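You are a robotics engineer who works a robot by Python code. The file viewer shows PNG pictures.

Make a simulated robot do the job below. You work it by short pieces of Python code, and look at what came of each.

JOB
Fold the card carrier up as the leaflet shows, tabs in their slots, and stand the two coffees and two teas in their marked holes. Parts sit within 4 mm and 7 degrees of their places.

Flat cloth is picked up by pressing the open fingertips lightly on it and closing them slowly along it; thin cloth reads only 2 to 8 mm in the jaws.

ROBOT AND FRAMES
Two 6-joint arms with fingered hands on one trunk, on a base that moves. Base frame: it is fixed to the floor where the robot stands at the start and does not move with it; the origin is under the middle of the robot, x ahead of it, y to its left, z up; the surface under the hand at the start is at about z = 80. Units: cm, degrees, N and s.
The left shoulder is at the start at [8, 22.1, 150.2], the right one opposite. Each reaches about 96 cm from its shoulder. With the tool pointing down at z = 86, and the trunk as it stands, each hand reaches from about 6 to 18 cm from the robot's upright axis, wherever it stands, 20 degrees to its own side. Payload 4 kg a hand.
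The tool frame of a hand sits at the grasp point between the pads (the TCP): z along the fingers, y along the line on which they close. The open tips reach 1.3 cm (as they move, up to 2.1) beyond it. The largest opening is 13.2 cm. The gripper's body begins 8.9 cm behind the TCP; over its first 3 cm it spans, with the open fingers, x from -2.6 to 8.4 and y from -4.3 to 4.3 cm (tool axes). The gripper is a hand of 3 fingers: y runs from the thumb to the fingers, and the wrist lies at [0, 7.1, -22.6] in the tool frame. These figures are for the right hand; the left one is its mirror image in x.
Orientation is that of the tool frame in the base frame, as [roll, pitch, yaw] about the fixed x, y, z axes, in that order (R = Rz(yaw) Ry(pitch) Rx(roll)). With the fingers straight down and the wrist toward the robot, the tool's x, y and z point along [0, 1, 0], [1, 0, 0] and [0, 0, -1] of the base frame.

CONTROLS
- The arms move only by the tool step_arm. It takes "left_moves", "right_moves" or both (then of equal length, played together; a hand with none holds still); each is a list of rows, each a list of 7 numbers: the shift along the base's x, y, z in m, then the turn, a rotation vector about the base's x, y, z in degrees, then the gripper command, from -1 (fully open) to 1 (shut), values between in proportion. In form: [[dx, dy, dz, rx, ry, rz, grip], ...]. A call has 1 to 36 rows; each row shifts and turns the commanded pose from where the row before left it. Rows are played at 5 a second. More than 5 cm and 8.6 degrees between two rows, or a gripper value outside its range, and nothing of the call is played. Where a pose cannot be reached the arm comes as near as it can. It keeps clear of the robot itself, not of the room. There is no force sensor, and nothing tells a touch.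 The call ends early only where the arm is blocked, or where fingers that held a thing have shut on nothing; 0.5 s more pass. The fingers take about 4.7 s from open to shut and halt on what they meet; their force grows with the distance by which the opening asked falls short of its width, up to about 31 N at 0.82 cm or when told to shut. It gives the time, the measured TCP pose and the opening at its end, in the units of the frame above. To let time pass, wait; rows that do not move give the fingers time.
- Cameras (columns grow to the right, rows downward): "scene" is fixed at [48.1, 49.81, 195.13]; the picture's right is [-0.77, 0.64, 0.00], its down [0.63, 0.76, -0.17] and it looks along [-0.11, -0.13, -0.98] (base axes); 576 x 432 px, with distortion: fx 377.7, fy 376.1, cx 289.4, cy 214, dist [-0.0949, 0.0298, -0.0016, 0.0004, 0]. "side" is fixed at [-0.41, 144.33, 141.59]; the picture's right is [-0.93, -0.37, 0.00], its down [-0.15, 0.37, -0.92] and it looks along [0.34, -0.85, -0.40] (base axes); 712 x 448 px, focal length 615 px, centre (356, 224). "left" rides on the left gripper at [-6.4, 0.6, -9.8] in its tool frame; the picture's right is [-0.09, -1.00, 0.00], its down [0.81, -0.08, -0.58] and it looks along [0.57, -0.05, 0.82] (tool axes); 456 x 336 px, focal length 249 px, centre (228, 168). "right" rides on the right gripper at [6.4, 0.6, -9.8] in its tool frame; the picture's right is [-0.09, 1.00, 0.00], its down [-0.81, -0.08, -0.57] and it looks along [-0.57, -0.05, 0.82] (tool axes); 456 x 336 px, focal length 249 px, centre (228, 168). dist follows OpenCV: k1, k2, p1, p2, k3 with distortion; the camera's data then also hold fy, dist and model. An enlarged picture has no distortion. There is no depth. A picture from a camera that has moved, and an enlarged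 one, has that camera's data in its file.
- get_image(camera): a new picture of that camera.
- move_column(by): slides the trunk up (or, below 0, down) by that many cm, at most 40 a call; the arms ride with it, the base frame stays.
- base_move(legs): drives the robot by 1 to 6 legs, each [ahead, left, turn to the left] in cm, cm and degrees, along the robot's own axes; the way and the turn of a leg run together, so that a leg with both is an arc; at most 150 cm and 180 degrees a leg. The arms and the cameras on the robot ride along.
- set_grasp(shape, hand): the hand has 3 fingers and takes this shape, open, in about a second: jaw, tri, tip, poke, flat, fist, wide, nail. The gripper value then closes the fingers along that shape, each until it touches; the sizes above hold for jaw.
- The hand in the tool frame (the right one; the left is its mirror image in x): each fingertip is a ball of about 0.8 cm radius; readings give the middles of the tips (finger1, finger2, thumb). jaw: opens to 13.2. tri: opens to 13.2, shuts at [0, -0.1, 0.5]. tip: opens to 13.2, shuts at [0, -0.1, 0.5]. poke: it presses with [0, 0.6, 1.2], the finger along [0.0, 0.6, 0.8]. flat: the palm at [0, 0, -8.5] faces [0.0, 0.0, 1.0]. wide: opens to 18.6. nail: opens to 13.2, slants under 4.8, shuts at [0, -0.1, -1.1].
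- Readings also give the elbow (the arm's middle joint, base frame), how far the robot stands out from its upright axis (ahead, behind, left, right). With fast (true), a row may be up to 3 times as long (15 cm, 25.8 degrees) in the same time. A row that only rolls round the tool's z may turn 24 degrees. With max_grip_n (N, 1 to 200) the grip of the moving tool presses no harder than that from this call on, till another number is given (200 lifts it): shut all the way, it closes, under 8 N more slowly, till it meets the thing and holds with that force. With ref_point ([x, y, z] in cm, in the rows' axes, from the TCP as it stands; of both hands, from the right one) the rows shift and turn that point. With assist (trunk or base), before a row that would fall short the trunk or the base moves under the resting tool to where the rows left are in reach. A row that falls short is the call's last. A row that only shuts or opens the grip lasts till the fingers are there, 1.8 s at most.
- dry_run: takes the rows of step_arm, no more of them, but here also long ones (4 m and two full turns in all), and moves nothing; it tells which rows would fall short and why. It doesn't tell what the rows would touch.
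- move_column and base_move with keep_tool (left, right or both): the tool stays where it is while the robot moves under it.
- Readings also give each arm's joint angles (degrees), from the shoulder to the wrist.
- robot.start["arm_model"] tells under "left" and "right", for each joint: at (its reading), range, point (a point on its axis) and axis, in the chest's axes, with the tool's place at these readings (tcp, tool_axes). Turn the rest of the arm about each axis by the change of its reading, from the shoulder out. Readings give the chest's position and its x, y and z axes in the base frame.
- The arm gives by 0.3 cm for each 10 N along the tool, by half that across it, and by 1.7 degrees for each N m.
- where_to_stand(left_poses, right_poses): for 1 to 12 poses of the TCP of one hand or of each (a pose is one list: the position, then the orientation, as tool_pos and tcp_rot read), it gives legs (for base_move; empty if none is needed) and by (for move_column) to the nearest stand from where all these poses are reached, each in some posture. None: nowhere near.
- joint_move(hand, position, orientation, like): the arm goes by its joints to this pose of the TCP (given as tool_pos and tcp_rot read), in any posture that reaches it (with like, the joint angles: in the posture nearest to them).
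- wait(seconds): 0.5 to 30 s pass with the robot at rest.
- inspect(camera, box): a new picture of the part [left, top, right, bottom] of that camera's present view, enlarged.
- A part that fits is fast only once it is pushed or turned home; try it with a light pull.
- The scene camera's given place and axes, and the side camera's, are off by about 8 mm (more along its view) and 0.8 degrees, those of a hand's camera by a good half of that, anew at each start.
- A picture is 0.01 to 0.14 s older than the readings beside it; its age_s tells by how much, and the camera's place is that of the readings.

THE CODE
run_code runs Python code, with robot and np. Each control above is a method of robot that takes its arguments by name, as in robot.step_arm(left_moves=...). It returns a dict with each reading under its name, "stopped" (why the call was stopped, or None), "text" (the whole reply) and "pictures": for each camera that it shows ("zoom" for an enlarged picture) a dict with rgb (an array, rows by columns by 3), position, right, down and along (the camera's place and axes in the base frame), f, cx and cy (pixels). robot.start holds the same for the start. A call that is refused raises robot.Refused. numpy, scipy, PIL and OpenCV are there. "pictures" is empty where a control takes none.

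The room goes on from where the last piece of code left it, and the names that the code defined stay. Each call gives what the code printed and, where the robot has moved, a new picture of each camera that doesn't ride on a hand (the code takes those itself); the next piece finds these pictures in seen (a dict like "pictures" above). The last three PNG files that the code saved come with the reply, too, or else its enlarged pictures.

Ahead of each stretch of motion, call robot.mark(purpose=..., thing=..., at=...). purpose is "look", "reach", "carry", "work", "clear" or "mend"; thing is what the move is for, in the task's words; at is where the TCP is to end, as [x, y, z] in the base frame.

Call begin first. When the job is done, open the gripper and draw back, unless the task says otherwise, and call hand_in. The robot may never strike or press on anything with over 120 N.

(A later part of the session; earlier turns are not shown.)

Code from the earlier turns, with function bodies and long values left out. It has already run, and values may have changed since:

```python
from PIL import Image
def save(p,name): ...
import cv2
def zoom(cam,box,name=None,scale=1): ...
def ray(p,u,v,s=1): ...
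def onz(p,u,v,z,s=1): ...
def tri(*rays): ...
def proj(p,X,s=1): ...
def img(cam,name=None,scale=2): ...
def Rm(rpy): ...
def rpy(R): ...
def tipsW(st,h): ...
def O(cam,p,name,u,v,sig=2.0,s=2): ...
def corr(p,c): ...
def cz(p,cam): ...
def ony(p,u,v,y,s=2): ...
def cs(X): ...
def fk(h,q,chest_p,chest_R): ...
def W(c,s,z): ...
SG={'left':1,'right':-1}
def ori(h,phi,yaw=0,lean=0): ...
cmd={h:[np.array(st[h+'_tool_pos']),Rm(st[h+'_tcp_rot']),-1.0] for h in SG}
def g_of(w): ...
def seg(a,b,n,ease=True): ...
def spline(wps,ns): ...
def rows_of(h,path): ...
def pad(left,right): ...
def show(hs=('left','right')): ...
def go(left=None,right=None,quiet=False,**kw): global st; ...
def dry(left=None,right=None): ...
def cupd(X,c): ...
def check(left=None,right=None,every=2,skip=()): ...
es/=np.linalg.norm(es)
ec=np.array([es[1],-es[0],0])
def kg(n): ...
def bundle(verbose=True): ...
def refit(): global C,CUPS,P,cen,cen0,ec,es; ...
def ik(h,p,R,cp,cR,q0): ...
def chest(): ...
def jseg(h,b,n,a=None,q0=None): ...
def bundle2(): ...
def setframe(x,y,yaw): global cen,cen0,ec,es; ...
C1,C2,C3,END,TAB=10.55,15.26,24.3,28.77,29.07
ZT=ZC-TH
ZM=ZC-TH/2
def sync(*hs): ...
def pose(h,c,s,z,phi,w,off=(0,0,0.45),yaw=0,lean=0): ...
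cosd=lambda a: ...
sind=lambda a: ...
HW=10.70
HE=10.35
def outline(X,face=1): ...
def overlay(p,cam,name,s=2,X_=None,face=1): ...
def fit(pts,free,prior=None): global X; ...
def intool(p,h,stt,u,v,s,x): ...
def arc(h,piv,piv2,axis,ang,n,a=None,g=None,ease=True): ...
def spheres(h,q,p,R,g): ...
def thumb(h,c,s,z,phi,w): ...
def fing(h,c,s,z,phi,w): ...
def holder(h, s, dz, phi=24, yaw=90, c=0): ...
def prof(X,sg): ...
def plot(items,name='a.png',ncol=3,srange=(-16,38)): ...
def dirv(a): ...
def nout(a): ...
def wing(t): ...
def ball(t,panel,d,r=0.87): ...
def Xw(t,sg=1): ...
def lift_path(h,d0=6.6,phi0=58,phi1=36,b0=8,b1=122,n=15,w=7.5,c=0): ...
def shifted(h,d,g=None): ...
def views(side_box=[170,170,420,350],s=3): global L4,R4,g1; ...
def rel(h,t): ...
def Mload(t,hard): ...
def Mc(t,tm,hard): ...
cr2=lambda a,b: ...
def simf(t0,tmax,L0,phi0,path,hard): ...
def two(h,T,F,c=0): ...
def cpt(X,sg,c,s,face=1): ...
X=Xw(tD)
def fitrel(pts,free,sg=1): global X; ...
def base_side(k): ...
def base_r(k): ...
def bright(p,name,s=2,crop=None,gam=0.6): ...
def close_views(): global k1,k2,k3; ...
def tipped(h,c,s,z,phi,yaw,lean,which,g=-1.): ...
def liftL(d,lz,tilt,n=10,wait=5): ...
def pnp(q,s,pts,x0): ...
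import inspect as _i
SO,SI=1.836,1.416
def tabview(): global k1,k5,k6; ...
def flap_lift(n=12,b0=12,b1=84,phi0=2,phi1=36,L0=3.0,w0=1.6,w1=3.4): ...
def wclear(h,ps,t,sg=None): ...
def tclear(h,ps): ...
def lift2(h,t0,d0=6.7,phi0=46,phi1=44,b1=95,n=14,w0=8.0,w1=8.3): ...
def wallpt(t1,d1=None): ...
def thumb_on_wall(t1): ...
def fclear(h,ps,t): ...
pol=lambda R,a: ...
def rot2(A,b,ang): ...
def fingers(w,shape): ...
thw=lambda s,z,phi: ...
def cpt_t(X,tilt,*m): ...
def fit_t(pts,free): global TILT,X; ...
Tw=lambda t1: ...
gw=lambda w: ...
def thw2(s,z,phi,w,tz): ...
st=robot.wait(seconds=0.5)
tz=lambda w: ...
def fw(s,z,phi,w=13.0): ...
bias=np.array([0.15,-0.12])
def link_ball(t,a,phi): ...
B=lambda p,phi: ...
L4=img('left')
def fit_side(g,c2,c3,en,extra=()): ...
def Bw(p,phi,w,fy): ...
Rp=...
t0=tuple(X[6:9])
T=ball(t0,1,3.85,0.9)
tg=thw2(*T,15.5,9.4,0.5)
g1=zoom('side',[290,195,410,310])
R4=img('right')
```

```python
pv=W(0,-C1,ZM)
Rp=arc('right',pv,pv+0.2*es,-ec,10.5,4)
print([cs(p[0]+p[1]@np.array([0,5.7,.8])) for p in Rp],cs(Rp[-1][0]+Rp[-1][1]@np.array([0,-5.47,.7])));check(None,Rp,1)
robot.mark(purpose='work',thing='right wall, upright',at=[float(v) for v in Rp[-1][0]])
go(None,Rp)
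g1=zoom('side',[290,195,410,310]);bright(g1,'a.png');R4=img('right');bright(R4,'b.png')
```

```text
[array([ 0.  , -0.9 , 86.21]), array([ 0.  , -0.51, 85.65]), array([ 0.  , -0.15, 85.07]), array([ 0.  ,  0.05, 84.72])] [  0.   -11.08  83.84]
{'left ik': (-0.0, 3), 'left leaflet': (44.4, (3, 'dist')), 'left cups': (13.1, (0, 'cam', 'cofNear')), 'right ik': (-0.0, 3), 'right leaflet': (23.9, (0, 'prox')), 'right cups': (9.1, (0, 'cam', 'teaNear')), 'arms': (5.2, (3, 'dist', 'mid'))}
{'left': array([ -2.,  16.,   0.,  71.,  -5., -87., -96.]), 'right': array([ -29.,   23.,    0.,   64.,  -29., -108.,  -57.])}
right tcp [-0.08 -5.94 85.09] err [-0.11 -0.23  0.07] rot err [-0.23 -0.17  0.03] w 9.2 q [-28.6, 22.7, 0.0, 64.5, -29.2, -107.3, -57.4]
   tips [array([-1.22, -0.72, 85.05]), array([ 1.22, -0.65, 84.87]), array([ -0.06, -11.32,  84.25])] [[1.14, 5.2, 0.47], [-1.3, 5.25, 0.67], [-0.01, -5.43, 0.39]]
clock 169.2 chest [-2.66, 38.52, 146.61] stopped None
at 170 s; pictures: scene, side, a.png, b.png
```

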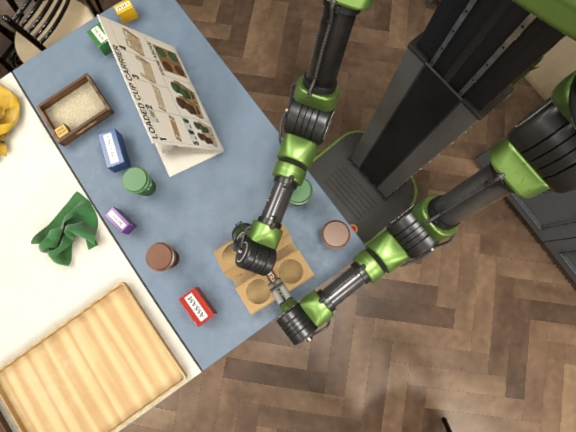

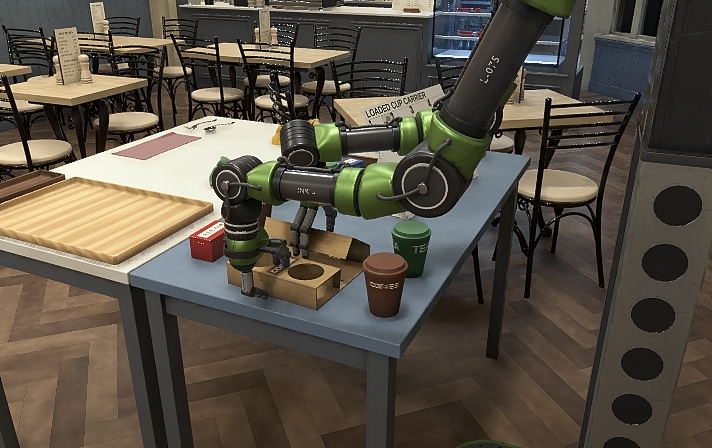

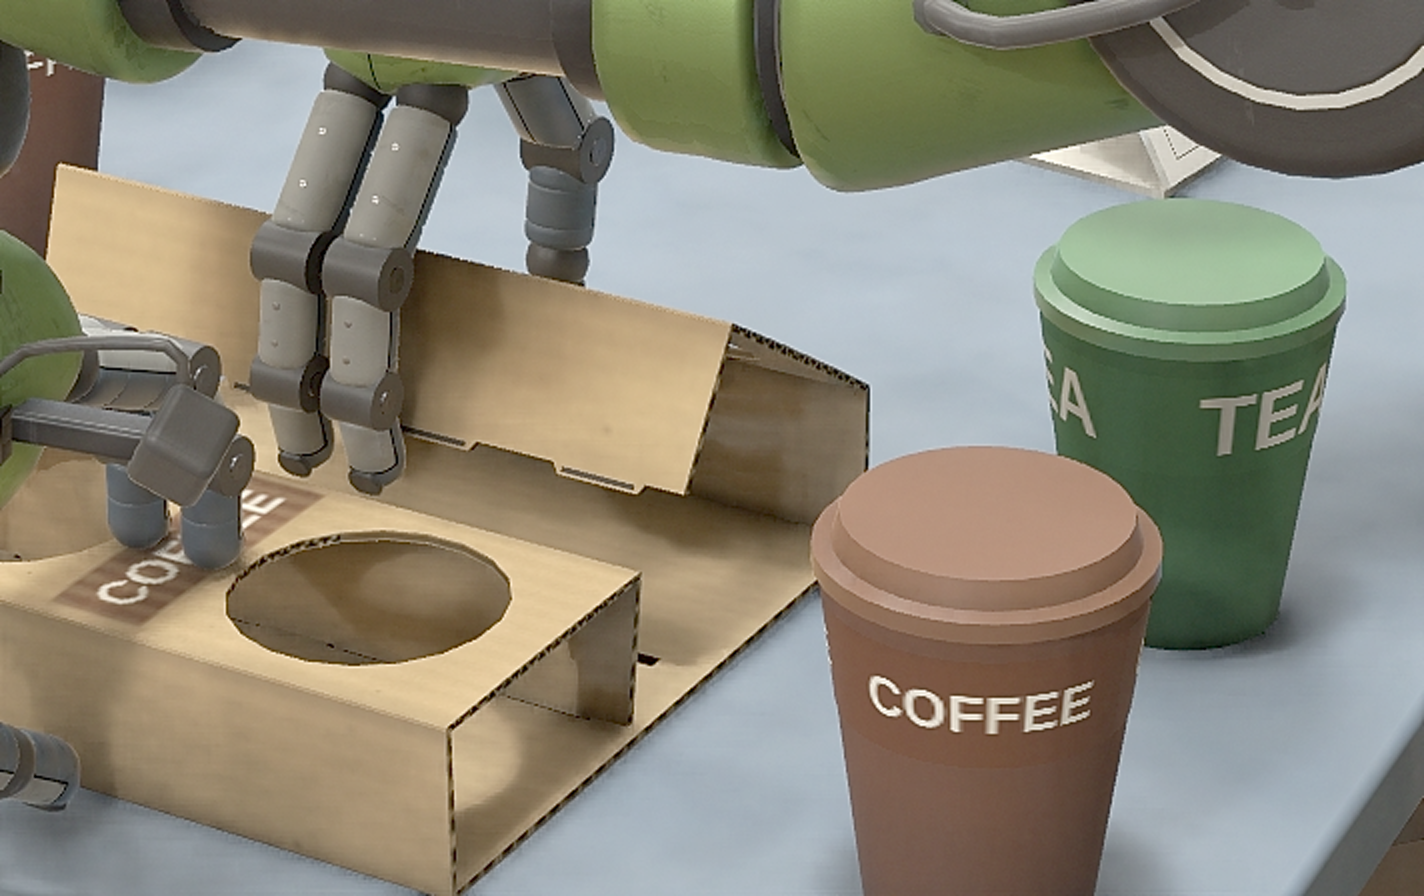

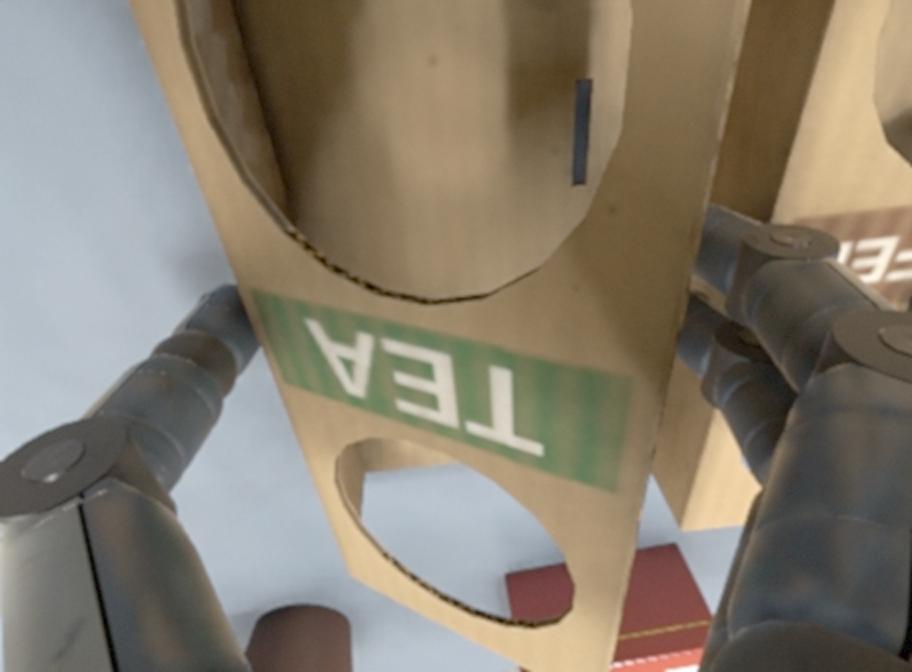

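```python
show(['left','right'])
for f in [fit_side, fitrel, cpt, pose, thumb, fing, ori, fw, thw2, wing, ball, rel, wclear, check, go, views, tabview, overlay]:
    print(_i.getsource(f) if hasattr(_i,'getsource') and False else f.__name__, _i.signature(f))
print(X)
g1=zoom('side',[290,195,410,310],'g1',1)
g2=zoom('scene',[170,160,330,320],'g2',1)
```

```text
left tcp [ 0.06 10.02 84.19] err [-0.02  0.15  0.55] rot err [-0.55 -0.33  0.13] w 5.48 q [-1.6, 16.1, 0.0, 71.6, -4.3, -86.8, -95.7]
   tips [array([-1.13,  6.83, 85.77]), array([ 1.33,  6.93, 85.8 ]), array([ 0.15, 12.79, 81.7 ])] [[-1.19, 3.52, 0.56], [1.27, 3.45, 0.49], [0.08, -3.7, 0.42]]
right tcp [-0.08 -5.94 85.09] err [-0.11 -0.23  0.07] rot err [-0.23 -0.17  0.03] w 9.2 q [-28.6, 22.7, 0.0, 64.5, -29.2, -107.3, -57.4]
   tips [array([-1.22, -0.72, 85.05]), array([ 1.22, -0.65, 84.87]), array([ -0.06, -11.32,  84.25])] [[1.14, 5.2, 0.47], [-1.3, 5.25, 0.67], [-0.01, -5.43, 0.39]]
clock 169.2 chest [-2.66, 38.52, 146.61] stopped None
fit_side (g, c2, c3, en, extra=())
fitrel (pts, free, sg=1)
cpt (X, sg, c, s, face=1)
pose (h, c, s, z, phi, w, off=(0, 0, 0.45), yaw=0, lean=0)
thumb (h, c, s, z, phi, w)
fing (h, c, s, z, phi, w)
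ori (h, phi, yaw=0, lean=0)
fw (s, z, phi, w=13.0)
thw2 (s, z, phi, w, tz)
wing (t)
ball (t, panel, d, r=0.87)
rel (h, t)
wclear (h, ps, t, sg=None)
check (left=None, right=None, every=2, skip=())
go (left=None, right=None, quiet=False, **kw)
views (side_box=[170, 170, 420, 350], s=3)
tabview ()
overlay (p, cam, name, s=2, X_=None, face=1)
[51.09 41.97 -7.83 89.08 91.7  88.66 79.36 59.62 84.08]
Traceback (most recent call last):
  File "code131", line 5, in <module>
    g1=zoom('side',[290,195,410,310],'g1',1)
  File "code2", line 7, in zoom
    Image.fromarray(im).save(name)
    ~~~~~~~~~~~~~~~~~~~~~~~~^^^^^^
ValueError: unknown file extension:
at 170 s; pictures: 386_zoom.png
```

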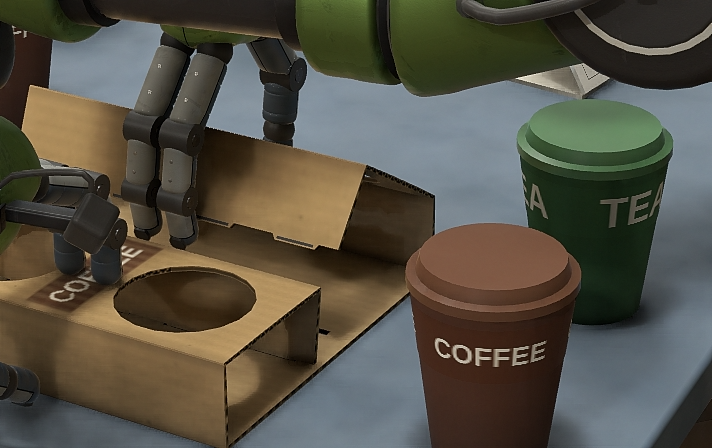

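```python
g1=zoom('side',[290,195,410,310],'g1.png',2)
pl=img('left','pl.png',2)
pr=img('right','pr.png',2)
print(g1['rgb'].shape)
```

```text
(448, 712, 3)
at 170 s; pictures: g1.png, pl.png, pr.png
```

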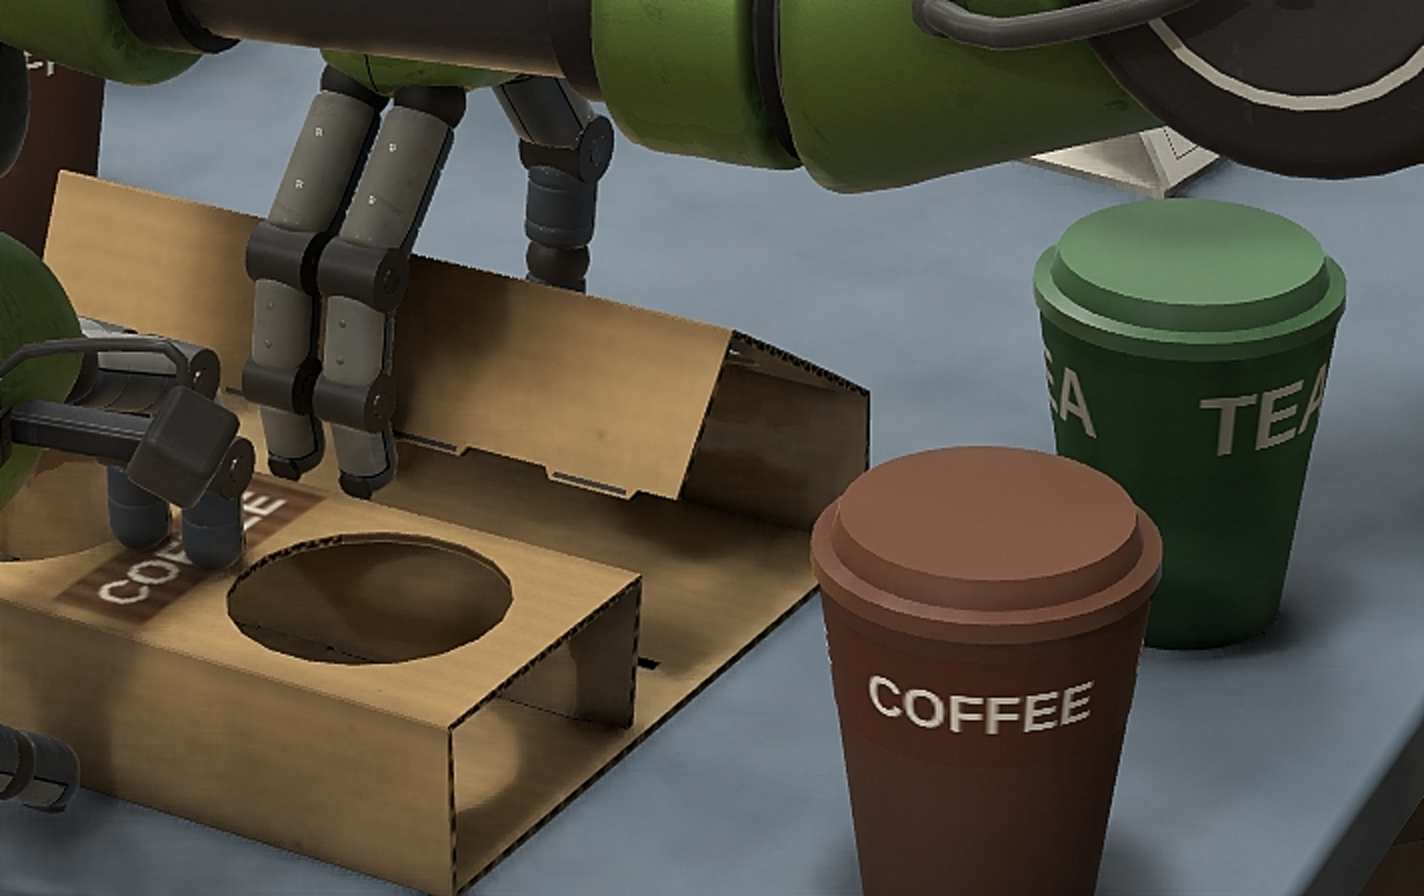

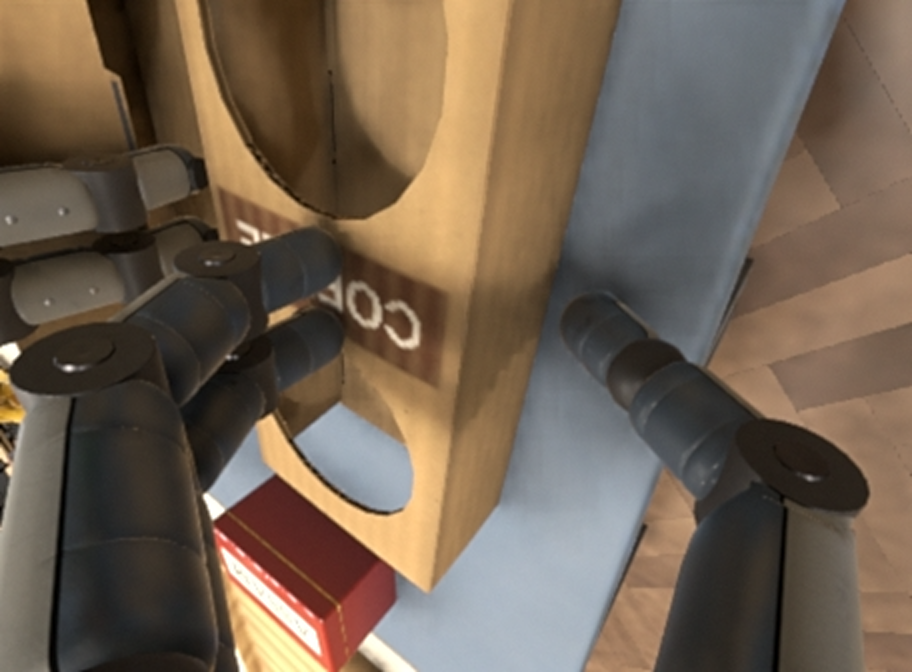

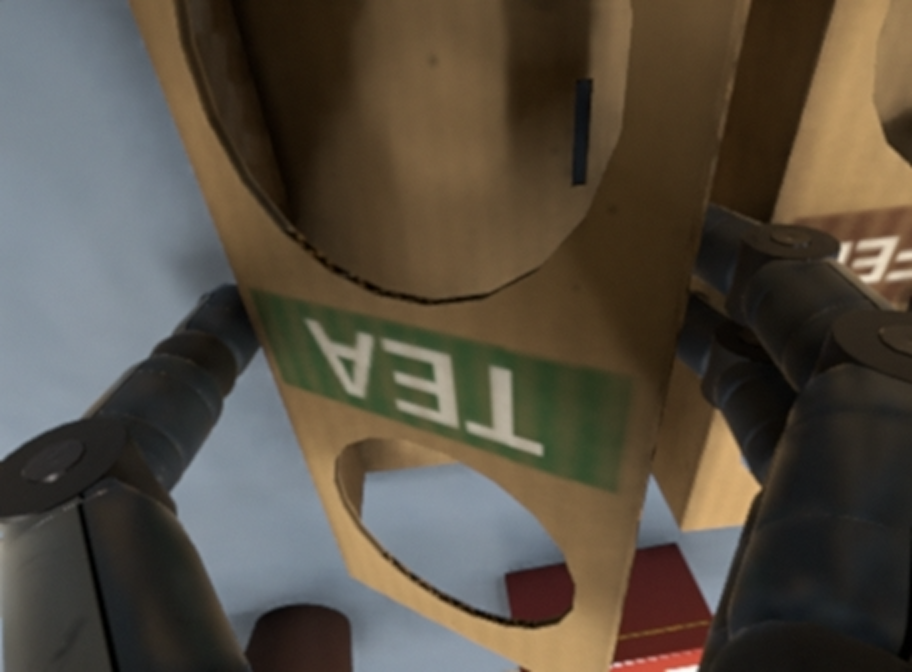

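```python
ex=[(g1,'side',2,(60,171),(-1,HW,C3,0)),(g1,'side',2,(451,731),(1,-HW,C2,0)),(g1,'side',2,(639,577),(1,-HW,C3,0)),(g1,'side',2,(631,724),(1,-HE,END,0)),(g1,'side',2,(661,657),(-1,-9.1,1.836,1))]
Xs=X.copy()
ex=ex[:-1]
fit_side(g1,(867,391),(733,332),(682,498),ex)
overlay(pl,'left','a.png',2);overlay(pr,'right','b.png',2);overlay(g1,'side','c.png',2)
```

```text
X [51.17 42.23 -7.83 89.08 91.7  88.66 87.37 60.01 95.98] off [-0.   -0.   -0.08] res [0.01 0.03 0.02 0.03 0.1  0.04 0.09]
c2 [  0.05 -10.5   84.89] c3 [ 0.05 -2.88 89.76] tab tip [ 0.05 -0.74 85.5 ]
[0.05 0.27 0.  ]
f1 [ 0.99 85.05] [(4.43, -9.78), (8.33, -5.13), (5.18, -0.18)]
f2 [ 0.92 84.87] [(4.24, -9.84), (8.28, -5.32), (5.37, -0.2)]
th [11.59 84.25] [(4.11, 0.85), (-1.03, -0.1), (1.14, -10.01)]
wing  [[10.55, 80.18], [10.77, 84.89], [3.15, 89.76], [1.01, 85.5]]
at 170 s; pictures: a.png, b.png, c.png
```

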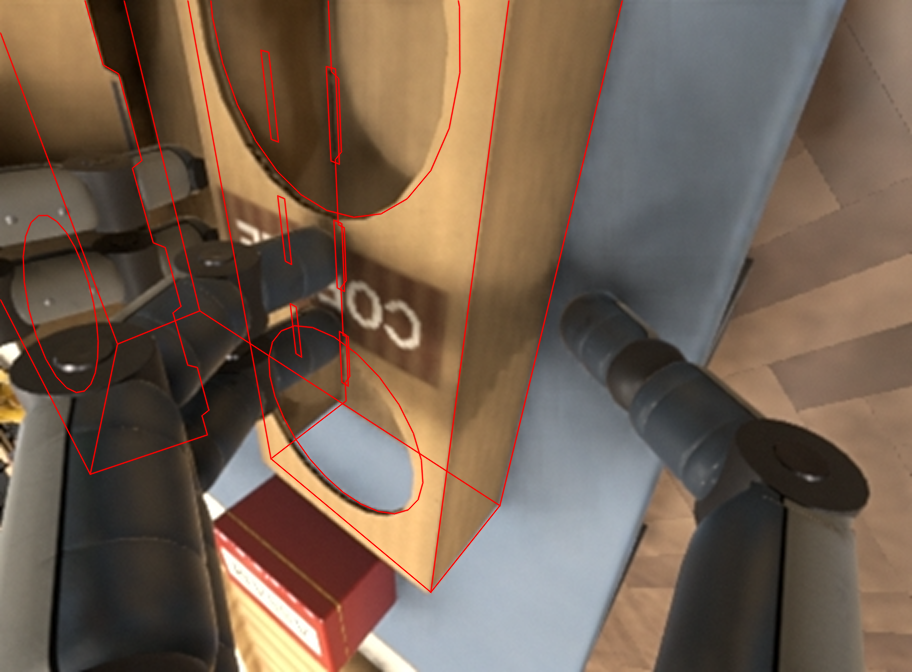

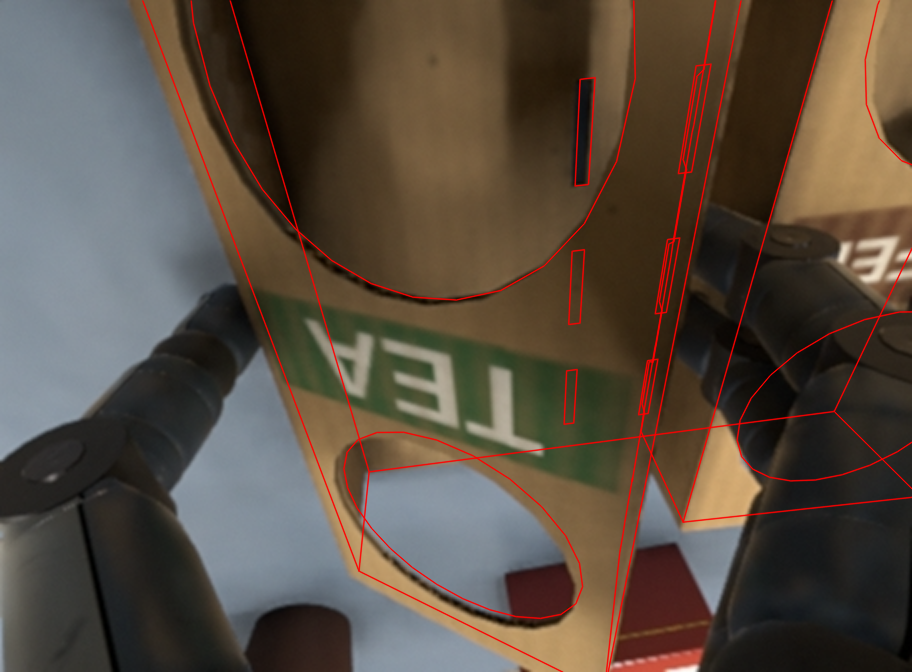

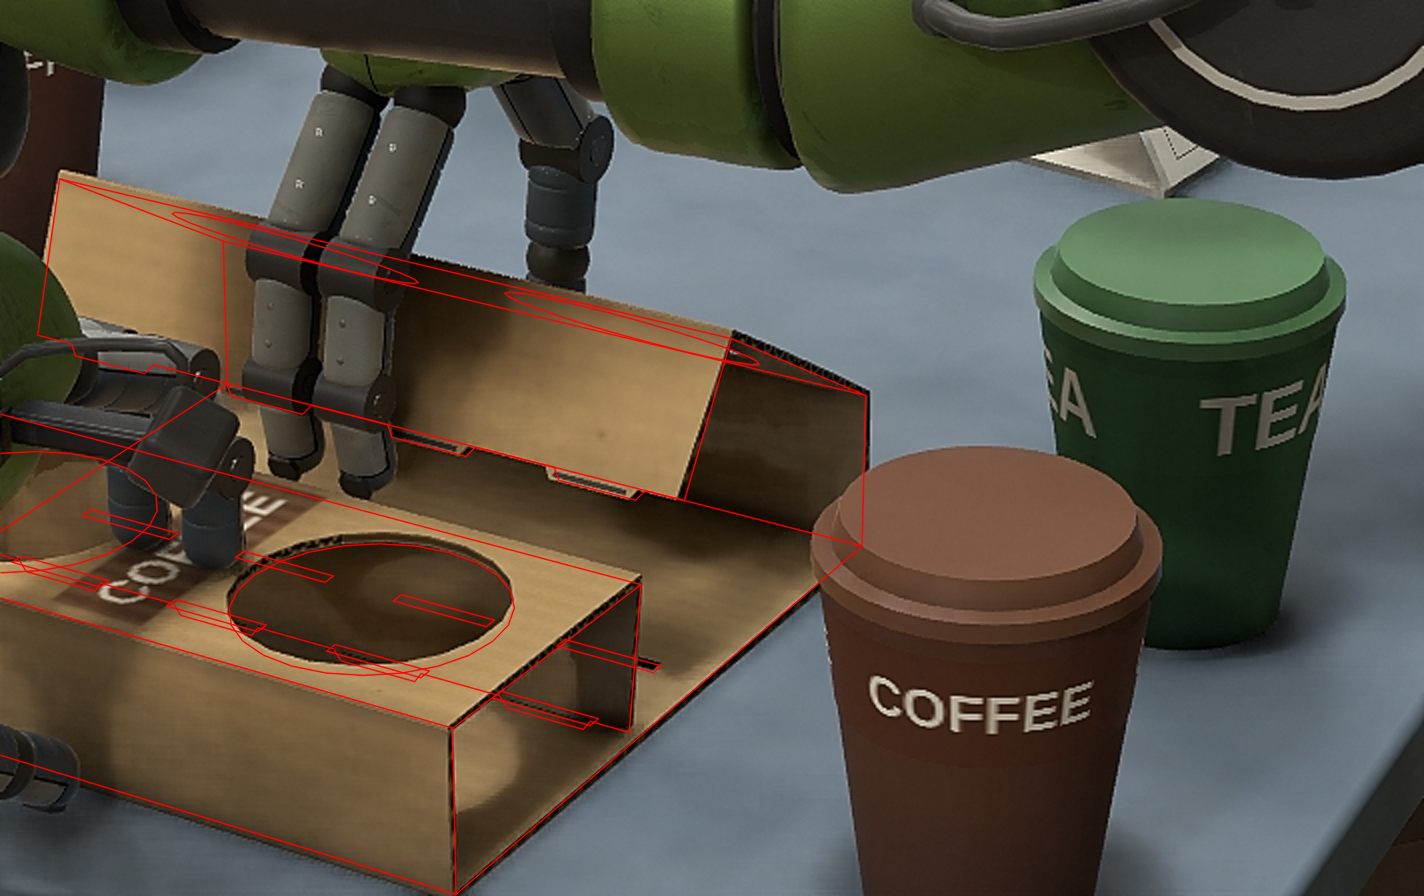

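```python
for w_ in (8.5,9.2,10.,11.): print(w_,[np.array(a).round(2).tolist() for a in fingers(13.2*(1-gw(w_))/2,'wide')])
def plot2(items,name='a.png',ncol=3,srange=(-15,12),zr=(79,100),sc=18):
    w=int((srange[1]-srange[0])*sc);hh=int((zr[1]-zr[0])*sc);nr=int(np.ceil(len(items)/ncol));im=np.full((nr*hh,ncol*w,3),255,np.uint8);q={h:st[h+'_joint angles'] for h in SG}
    for k,(Xk,hp) in enumerate(items):
        sub=np.full((hh,w,3),255,np.uint8);f=lambda s,z:(int((s-srange[0])*sc),int((zr[1]-z)*sc))
        cv2.line(sub,f(-60,ZT),f(16.2,ZT),(90,90,200),1)
        for h,ps in hp.items():
            q[h],_=ik(h,ps[0],ps[1],*chest(),q[h])
            for c_,r,nm in spheres(h,q[h],*ps):
                if nm in('elbow','fore'):continue
                cv2.circle(sub,f(*cs(c_)[1:]),int(r*sc),(0,140,0) if h=='left' else(120,120,120),1,cv2.LINE_AA)
        for sg in(1,-1):
            p=prof(Xk,sg)
            for a,b in zip(p[:-1],p[1:]): cv2.line(sub,f(*a),f(*b),(200,100,0),3,cv2.LINE_AA)
        cv2.rectangle(sub,(0,0),(w-1,hh-1),(0,0,0));im[(k//ncol)*hh:(k//ncol+1)*hh,(k%ncol)*w:(k%ncol+1)*w]=sub
    Image.fromarray(im).save(name)
def XR(t): Y=X.copy();Y[6:9]=t;return Y
def lpress(t,d=8.2,r=0.9,c=8.6,phi=62,w=0.5):
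    b=ball(t,2,d,r);return thumb('left',c,-b[0],b[1],phi,w)
items=[(X,{'right':cmd['right'],'left':lpress(X[6:9])}),
       (XR([89,75,92]),{'right':fw(0.5,83,0,9.3),'left':lpress([89,75,92])}),
       (XR([89,88,93]),{'right':fw(0.72,82.3,-3,9.1),'left':lpress([89,88,93])})]
plot2(items)
```

```text
8.5 [[[5.53, -5.06], [5.65, -1.8], [5.05, 0.5]], [[-5.92, -4.95], [-5.47, -1.56], [-5.11, 0.45]]]
9.2 [[[5.54, -5.04], [5.82, -1.8], [5.4, 0.5]], [[-5.93, -4.91], [-5.73, -1.54], [-5.46, 0.45]]]
10.0 [[[5.57, -5.01], [6.01, -1.8], [5.8, 0.5]], [[-5.94, -4.87], [-6.02, -1.51], [-5.87, 0.45]]]
11.0 [[[5.59, -4.98], [6.26, -1.8], [6.3, 0.5]], [[-5.96, -4.82], [-6.39, -1.48], [-6.38, 0.45]]]
at 170 s; pictures: a.png
```

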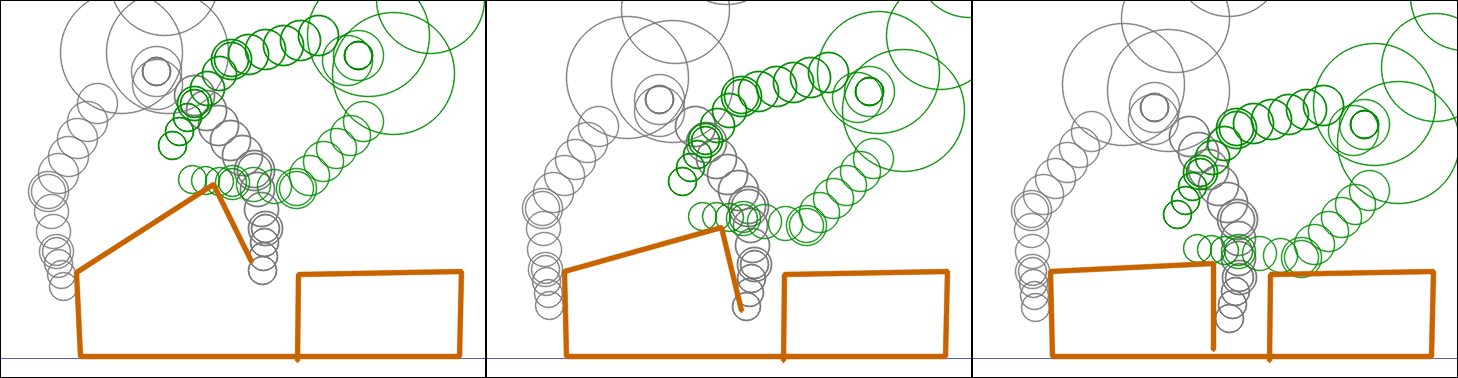

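```python
def lridge(a,th1=88,up=0.9,c=8.6,phi=54,w=1.3,out=0.7):
    p3=wing([th1,a-th1,90])[2];return thumb('left',c,-(p3[0]+out),p3[1]+up,phi,w)
A1=thumb('left',3,12.0,87.5,42,4);A2=thumb('left',8.6,4,92,52,2);A3=lridge(147.4,up=1.8)
PL=spline([cmd['left'],A1,A2,A3],[4,5,5])
PL2=[lridge(147.4,up=1.2)]+[lridge(a) for a in np.linspace(148.5,162,7)]
check(PL+PL2,None,1)
print([wclear('left',p,X[3:6],1)[0] for p in PL]);print([wclear('left',p,X[6:9],-1)[0] for p in PL+PL2[:2]])
check([lridge(180)],[fw(0.72,82.5,-1,9.2)])
print(wclear('left',lridge(180),X[3:6],1),wclear('right',fw(0.72,82.5,-1,9.2),X[3:6],1))
print(dry(PL+PL2,None))
plot2([(X,{'right':cmd['right'],'left':lridge(147.4)}),(XR([88,74,97]),{'right':cmd['right'],'left':lridge(162)}),(XR([89,90,91]),{'right':fw(0.72,82.5,-1,9.2),'left':lridge(179)})])
```

```text
{'left ik': (-0.0, 21), 'left leaflet': (33.0, (13, 'dist')), 'left cups': (13.6, (15, 'dist', 'cofFar')), 'right ik': (-0.0, 21), 'right leaflet': (25.4, (21, 'prox')), 'right cups': (9.6, (0, 'cam', 'teaNear')), 'arms': (2.7, (15, 'fore', 'wrist'))}
{'left': array([ -9.,  32.,   0.,  52.,  14., -84., -90.]), 'right': array([ -29.,   23.,    0.,   64.,  -29., -108.,  -57.])}
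[np.float64(0.28), np.float64(0.59), np.float64(0.83), np.float64(2.03), np.float64(2.94), np.float64(4.04), np.float64(5.09), np.float64(5.89), np.float64(6.28), np.float64(6.28), np.float64(6.3), np.float64(6.23), np.float64(6.1), np.float64(6.01)]
[np.float64(6.77), np.float64(7.42), np.float64(8.5), 9, 9, 9, np.float64(8.27), np.float64(7.15), np.float64(6.1), np.float64(4.88), np.float64(3.02), np.float64(1.48), np.float64(0.9), np.float64(0.96), np.float64(0.36), np.float64(-0.07)]
{'left ik': (-0.0, 0), 'left leaflet': (34.9, (0, 'dist')), 'left cups': (14.3, (0, 'dist', 'cofFar')), 'right ik': (-0.0, 0), 'right leaflet': (25.8, (0, 'prox')), 'right cups': (9.3, (0, 'cam', 'teaNear')), 'arms': (1.6, (0, 'fore', 'wrist'))}
{'left': array([ -8.,  34.,   0.,  44.,  14., -78., -92.]), 'right': array([ -31.,   27.,    0.,   54.,  -32., -106.,  -54.])}
(np.float64(0.22), 'prox', 2, np.float64(0.8)) (np.float64(0.79), 'mid', 3, np.float64(0.0))
left 22 max step 2.419042269924605 2.000000000000005
every row is in reach
left fingertips at the last pose, as now bent (base frame): [[57.6, 35.2, 92.6], [60.0, 34.9, 92.6], [59.4, 39.5, 86.8]]
None
at 170 s; pictures: scene, side, a.png
```

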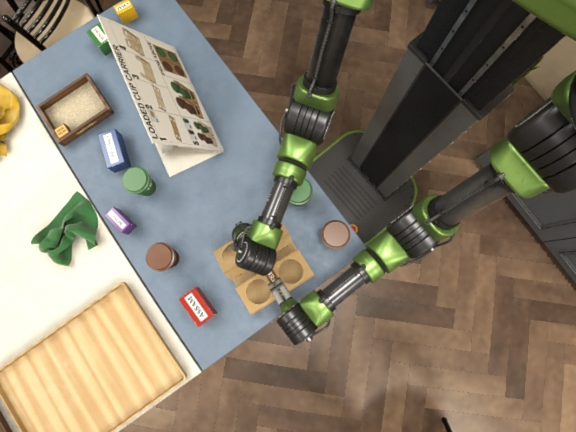

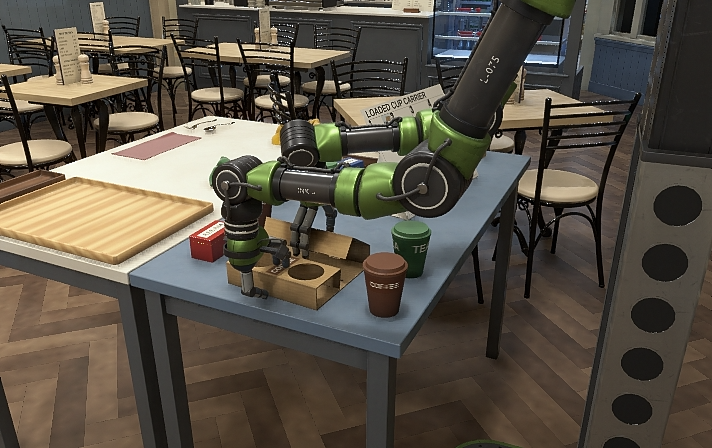

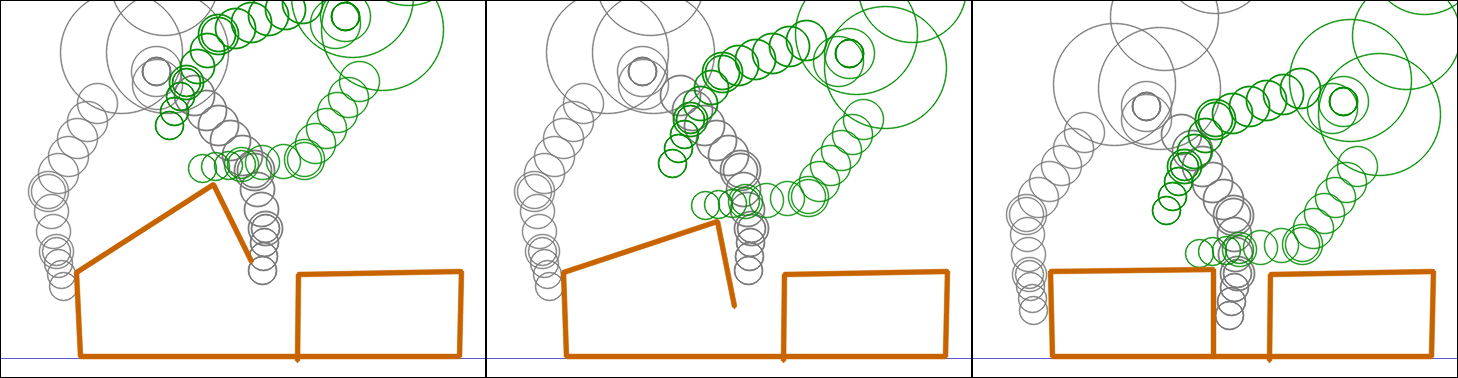

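```python
def lridge(a,th1=88,up=0.9,c=8.4,phi=60,w=5.6,out=0.6):
    p3=wing([th1,a-th1,90])[2];return thumb('left',c,-(p3[0]+out),p3[1]+up,phi,w)
A1=thumb('left',3,12.0,87.5,44,5.6);A2=thumb('left',8.4,4,92,57,5.6);A3=lridge(147.4,up=1.8)
PL=spline([cmd['left'],A1,A2,A3],[4,5,5])
PL2=[lridge(147.4,up=1.2)]+[lridge(a) for a in np.linspace(148.5,162,7)]
check(PL+PL2,None,1)
print([float(wclear('left',p,X[3:6],1)[0]) for p in PL]);print([float(wclear('left',p,X[6:9],-1)[0]) for p in PL+PL2[:2]])
check([lridge(180)],[fw(0.72,82.5,-1,9.2)])
print(wclear('left',lridge(180),X[3:6],1),wclear('right',fw(0.72,82.5,-1,9.2),X[3:6],1),cmd['left'][2],g_of(5.6))
plot2([(X,{'right':cmd['right'],'left':lridge(147.4)}),(XR([88,74,97]),{'right':cmd['right'],'left':lridge(162)}),(XR([89,90,91]),{'right':fw(0.72,82.5,-1,9.2),'left':lridge(179)})])
```

```text
{'left ik': (-0.0, 21), 'left leaflet': (31.0, (14, 'dist')), 'left cups': (13.6, (21, 'dist', 'cofFar')), 'right ik': (-0.0, 21), 'right leaflet': (25.4, (21, 'prox')), 'right cups': (9.6, (0, 'cam', 'teaNear')), 'arms': (2.5, (13, 'cam', 'wrist'))}
{'left': array([ -8.,  31.,   0.,  54.,  20., -85., -92.]), 'right': array([ -29.,   23.,    0.,   64.,  -29., -108.,  -57.])}
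[0.49, 0.69, 0.85, 2.03, 2.97, 4.15, 5.25, 6.02, 6.29, 6.26, 6.3, 6.44, 6.6, 6.6]
[6.6, 7.16, 8.24, 9.0, 9.0, 9.0, 8.61, 8.04, 6.47, 4.84, 3.0, 1.51, 0.94, 0.97, 0.41, -0.02]
{'left ik': (-0.0, 0), 'left leaflet': (32.8, (0, 'dist')), 'left cups': (13.3, (0, 'dist', 'cofFar')), 'right ik': (-0.0, 0), 'right leaflet': (25.8, (0, 'prox')), 'right cups': (9.3, (0, 'cam', 'teaNear')), 'arms': (2.5, (0, 'fore', 'wrist'))}
{'left': array([ -7.,  33.,   0.,  46.,  20., -79., -94.]), 'right': array([ -31.,   27.,    0.,   54.,  -32., -106.,  -54.])}
(np.float64(0.72), 'mid', 3, np.float64(0.0)) (np.float64(0.79), 'mid', 3, np.float64(0.0)) 0.1515151515151515 0.1515151515151515
at 170 s; pictures: a.png
```

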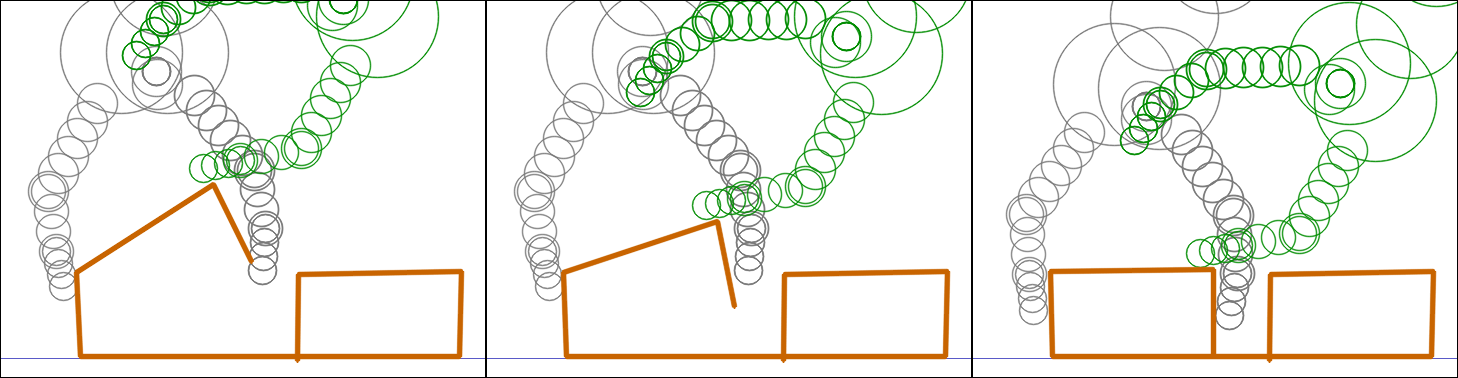

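```python
dry(PL+PL2,None)
robot.mark(purpose='reach',thing='right wing of the card carrier',at=[float(v) for v in PL[-1][0]])
go(PL,None)
views([270,195,400,310],2)
```

```text
left 22 max step 2.522423430647946 2.6000000000000063
every row is in reach
left fingertips at the last pose, as now bent (base frame): [[57.4, 34.7, 94.8], [59.8, 34.4, 94.8], [59.1, 38.3, 88.5]]
left tcp [ 8.36 -5.21 94.86] err [-0.05 -0.04 -0.09] rot err [-0.1   0.01  0.43] w 5.53 q [-9.0, 29.6, 0.0, 60.9, 20.0, -89.6, -88.2]
   tips [array([ 7.17, -7.46, 97.7 ]), array([ 9.61, -7.4 , 97.68]), array([ 8.43, -3.73, 91.44])] [[-1.2, 3.58, 0.52], [1.24, 3.54, 0.5], [0.08, -3.7, 0.42]]
clock 174.0 chest [-2.64, 38.6, 146.78] stopped None
at 174 s; pictures: scene, side, a.png, b.png, c.png
```

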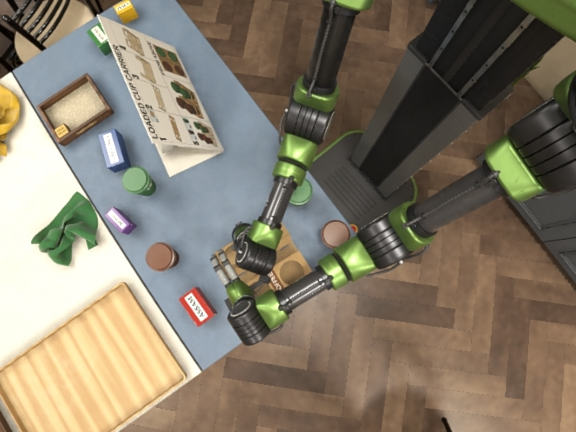

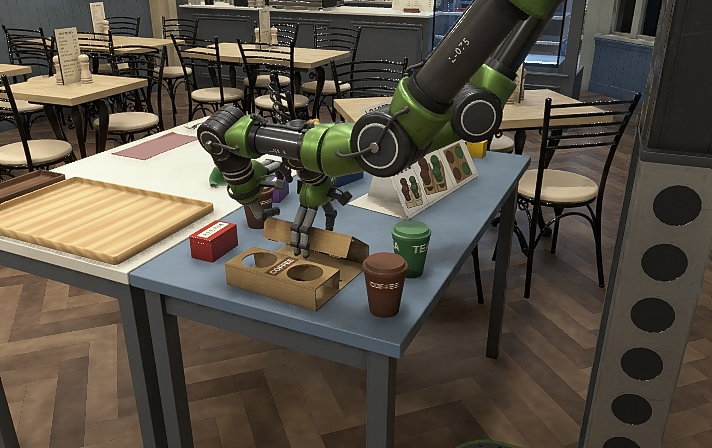

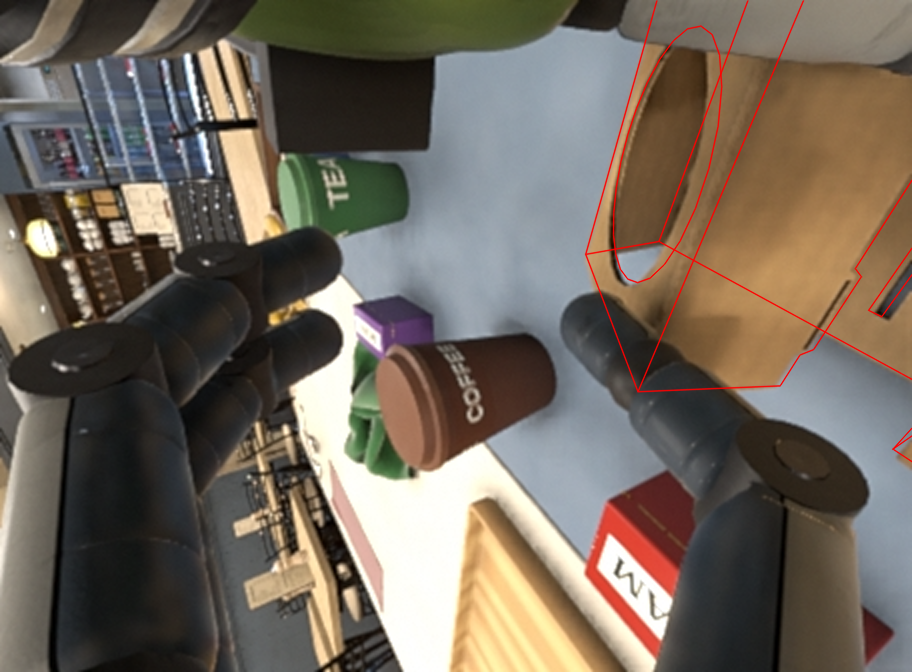

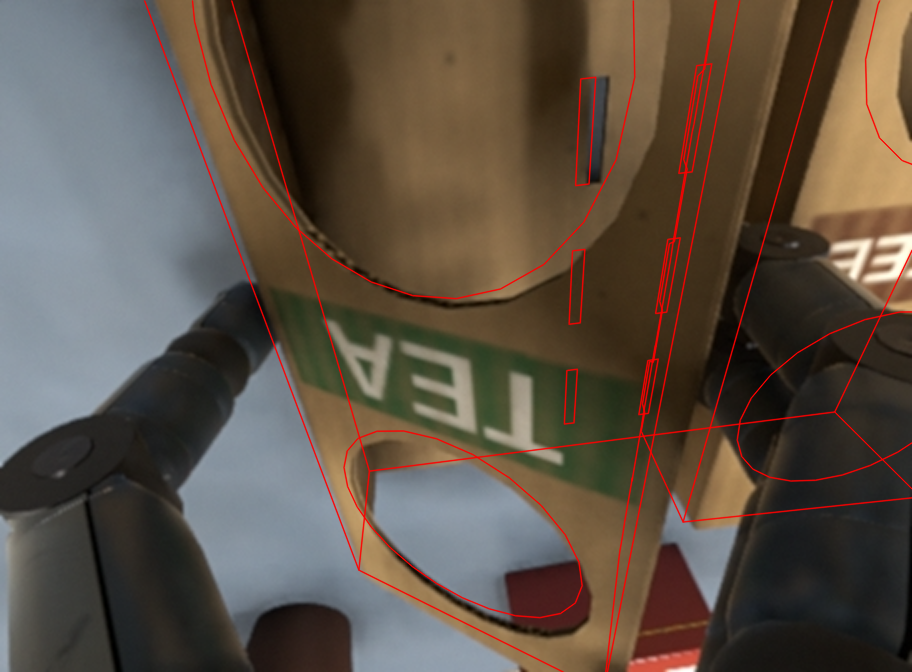

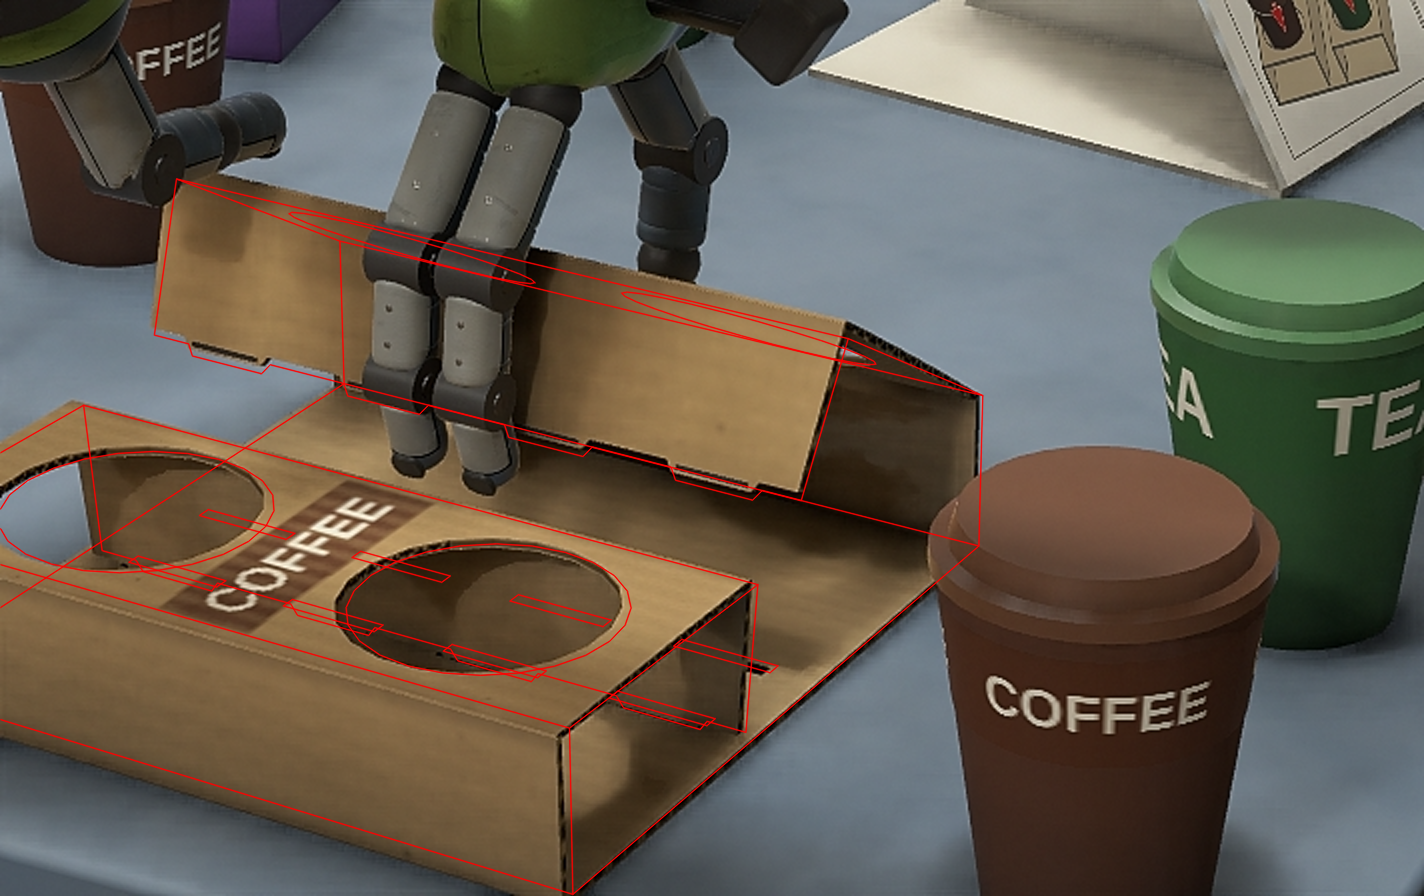

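```python
show(['right'])
def refit(g,c2,c3,en,lc2,lc3,len_,lfar=None,more=(),free=(0,1,2,6,7,8)):
    pts=[(g,'side',2,uv,m) for uv,m in ((c2,(-1,-HW,C2,0)),(c3,(-1,-HW,C3,0)),(en,(-1,-HE,END,0)),(lc2,(1,-HW,C2,0)),(lc3,(1,-HW,C3,0)),(len_,(1,-HE,END,0)),(lfar,(1,HW,C3,0))) if uv is not None]+list(more)
    fitrel(pts,free,-1);print('moved',cs(np.r_[X[:2],0]));setframe(*X[:3]);rel('right',X[6:9])
refit(g1,(978,394),(847,324),(800,491),(562,735),(751,582),(743,730),(76,402),[(g1,'side',2,(153,330),(-1,HE,END,0))])
overlay(L4,'left','a.png',2);overlay(R4,'right','b.png',2)
```

```text
right tcp [-0.06 -5.93 84.97] err [-0.01  0.04 -0.05] rot err [-0.11 -0.09  0.13] w 8.98 q [-28.8, 22.7, 0.0, 64.7, -29.2, -107.4, -57.4]
   tips [array([-1.25, -0.57, 84.88]), array([ 1.17, -0.59, 84.76]), array([ -0.05, -11.26,  84.18])] [[1.17, 5.33, 0.55], [-1.25, 5.3, 0.67], [0.0, -5.38, 0.33]]
clock 174.0 chest [-2.64, 38.6, 146.78] stopped None
X [ 51.3   42.37  -7.59  89.08  91.7   88.66  86.75  59.06 100.49] off [-0.   -0.    0.02] res [0.01 0.04 0.02 0.08 0.03 0.04 0.05 0.06]
c2 [  0.15 -10.66  84.88] c3 [ 0.12 -3.19 89.96] tab tip [ 0.11 -1.27 85.59]
moved [0.11 0.15 0.  ]
f1 [ 0.72 84.88] [(4.13, -10.08), (8.35, -5.68), (5.71, 0.36)]
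f2 [ 0.74 84.76] [(4.01, -10.05), (8.26, -5.77), (5.81, 0.29)]
th [11.41 84.18] [(4.04, 0.63), (-0.88, -0.25), (2.05, -9.71)]
wing  [[10.55, 80.18], [10.82, 84.88], [3.34, 89.96], [1.42, 85.59]]
at 174 s; pictures: a.png, b.png
```

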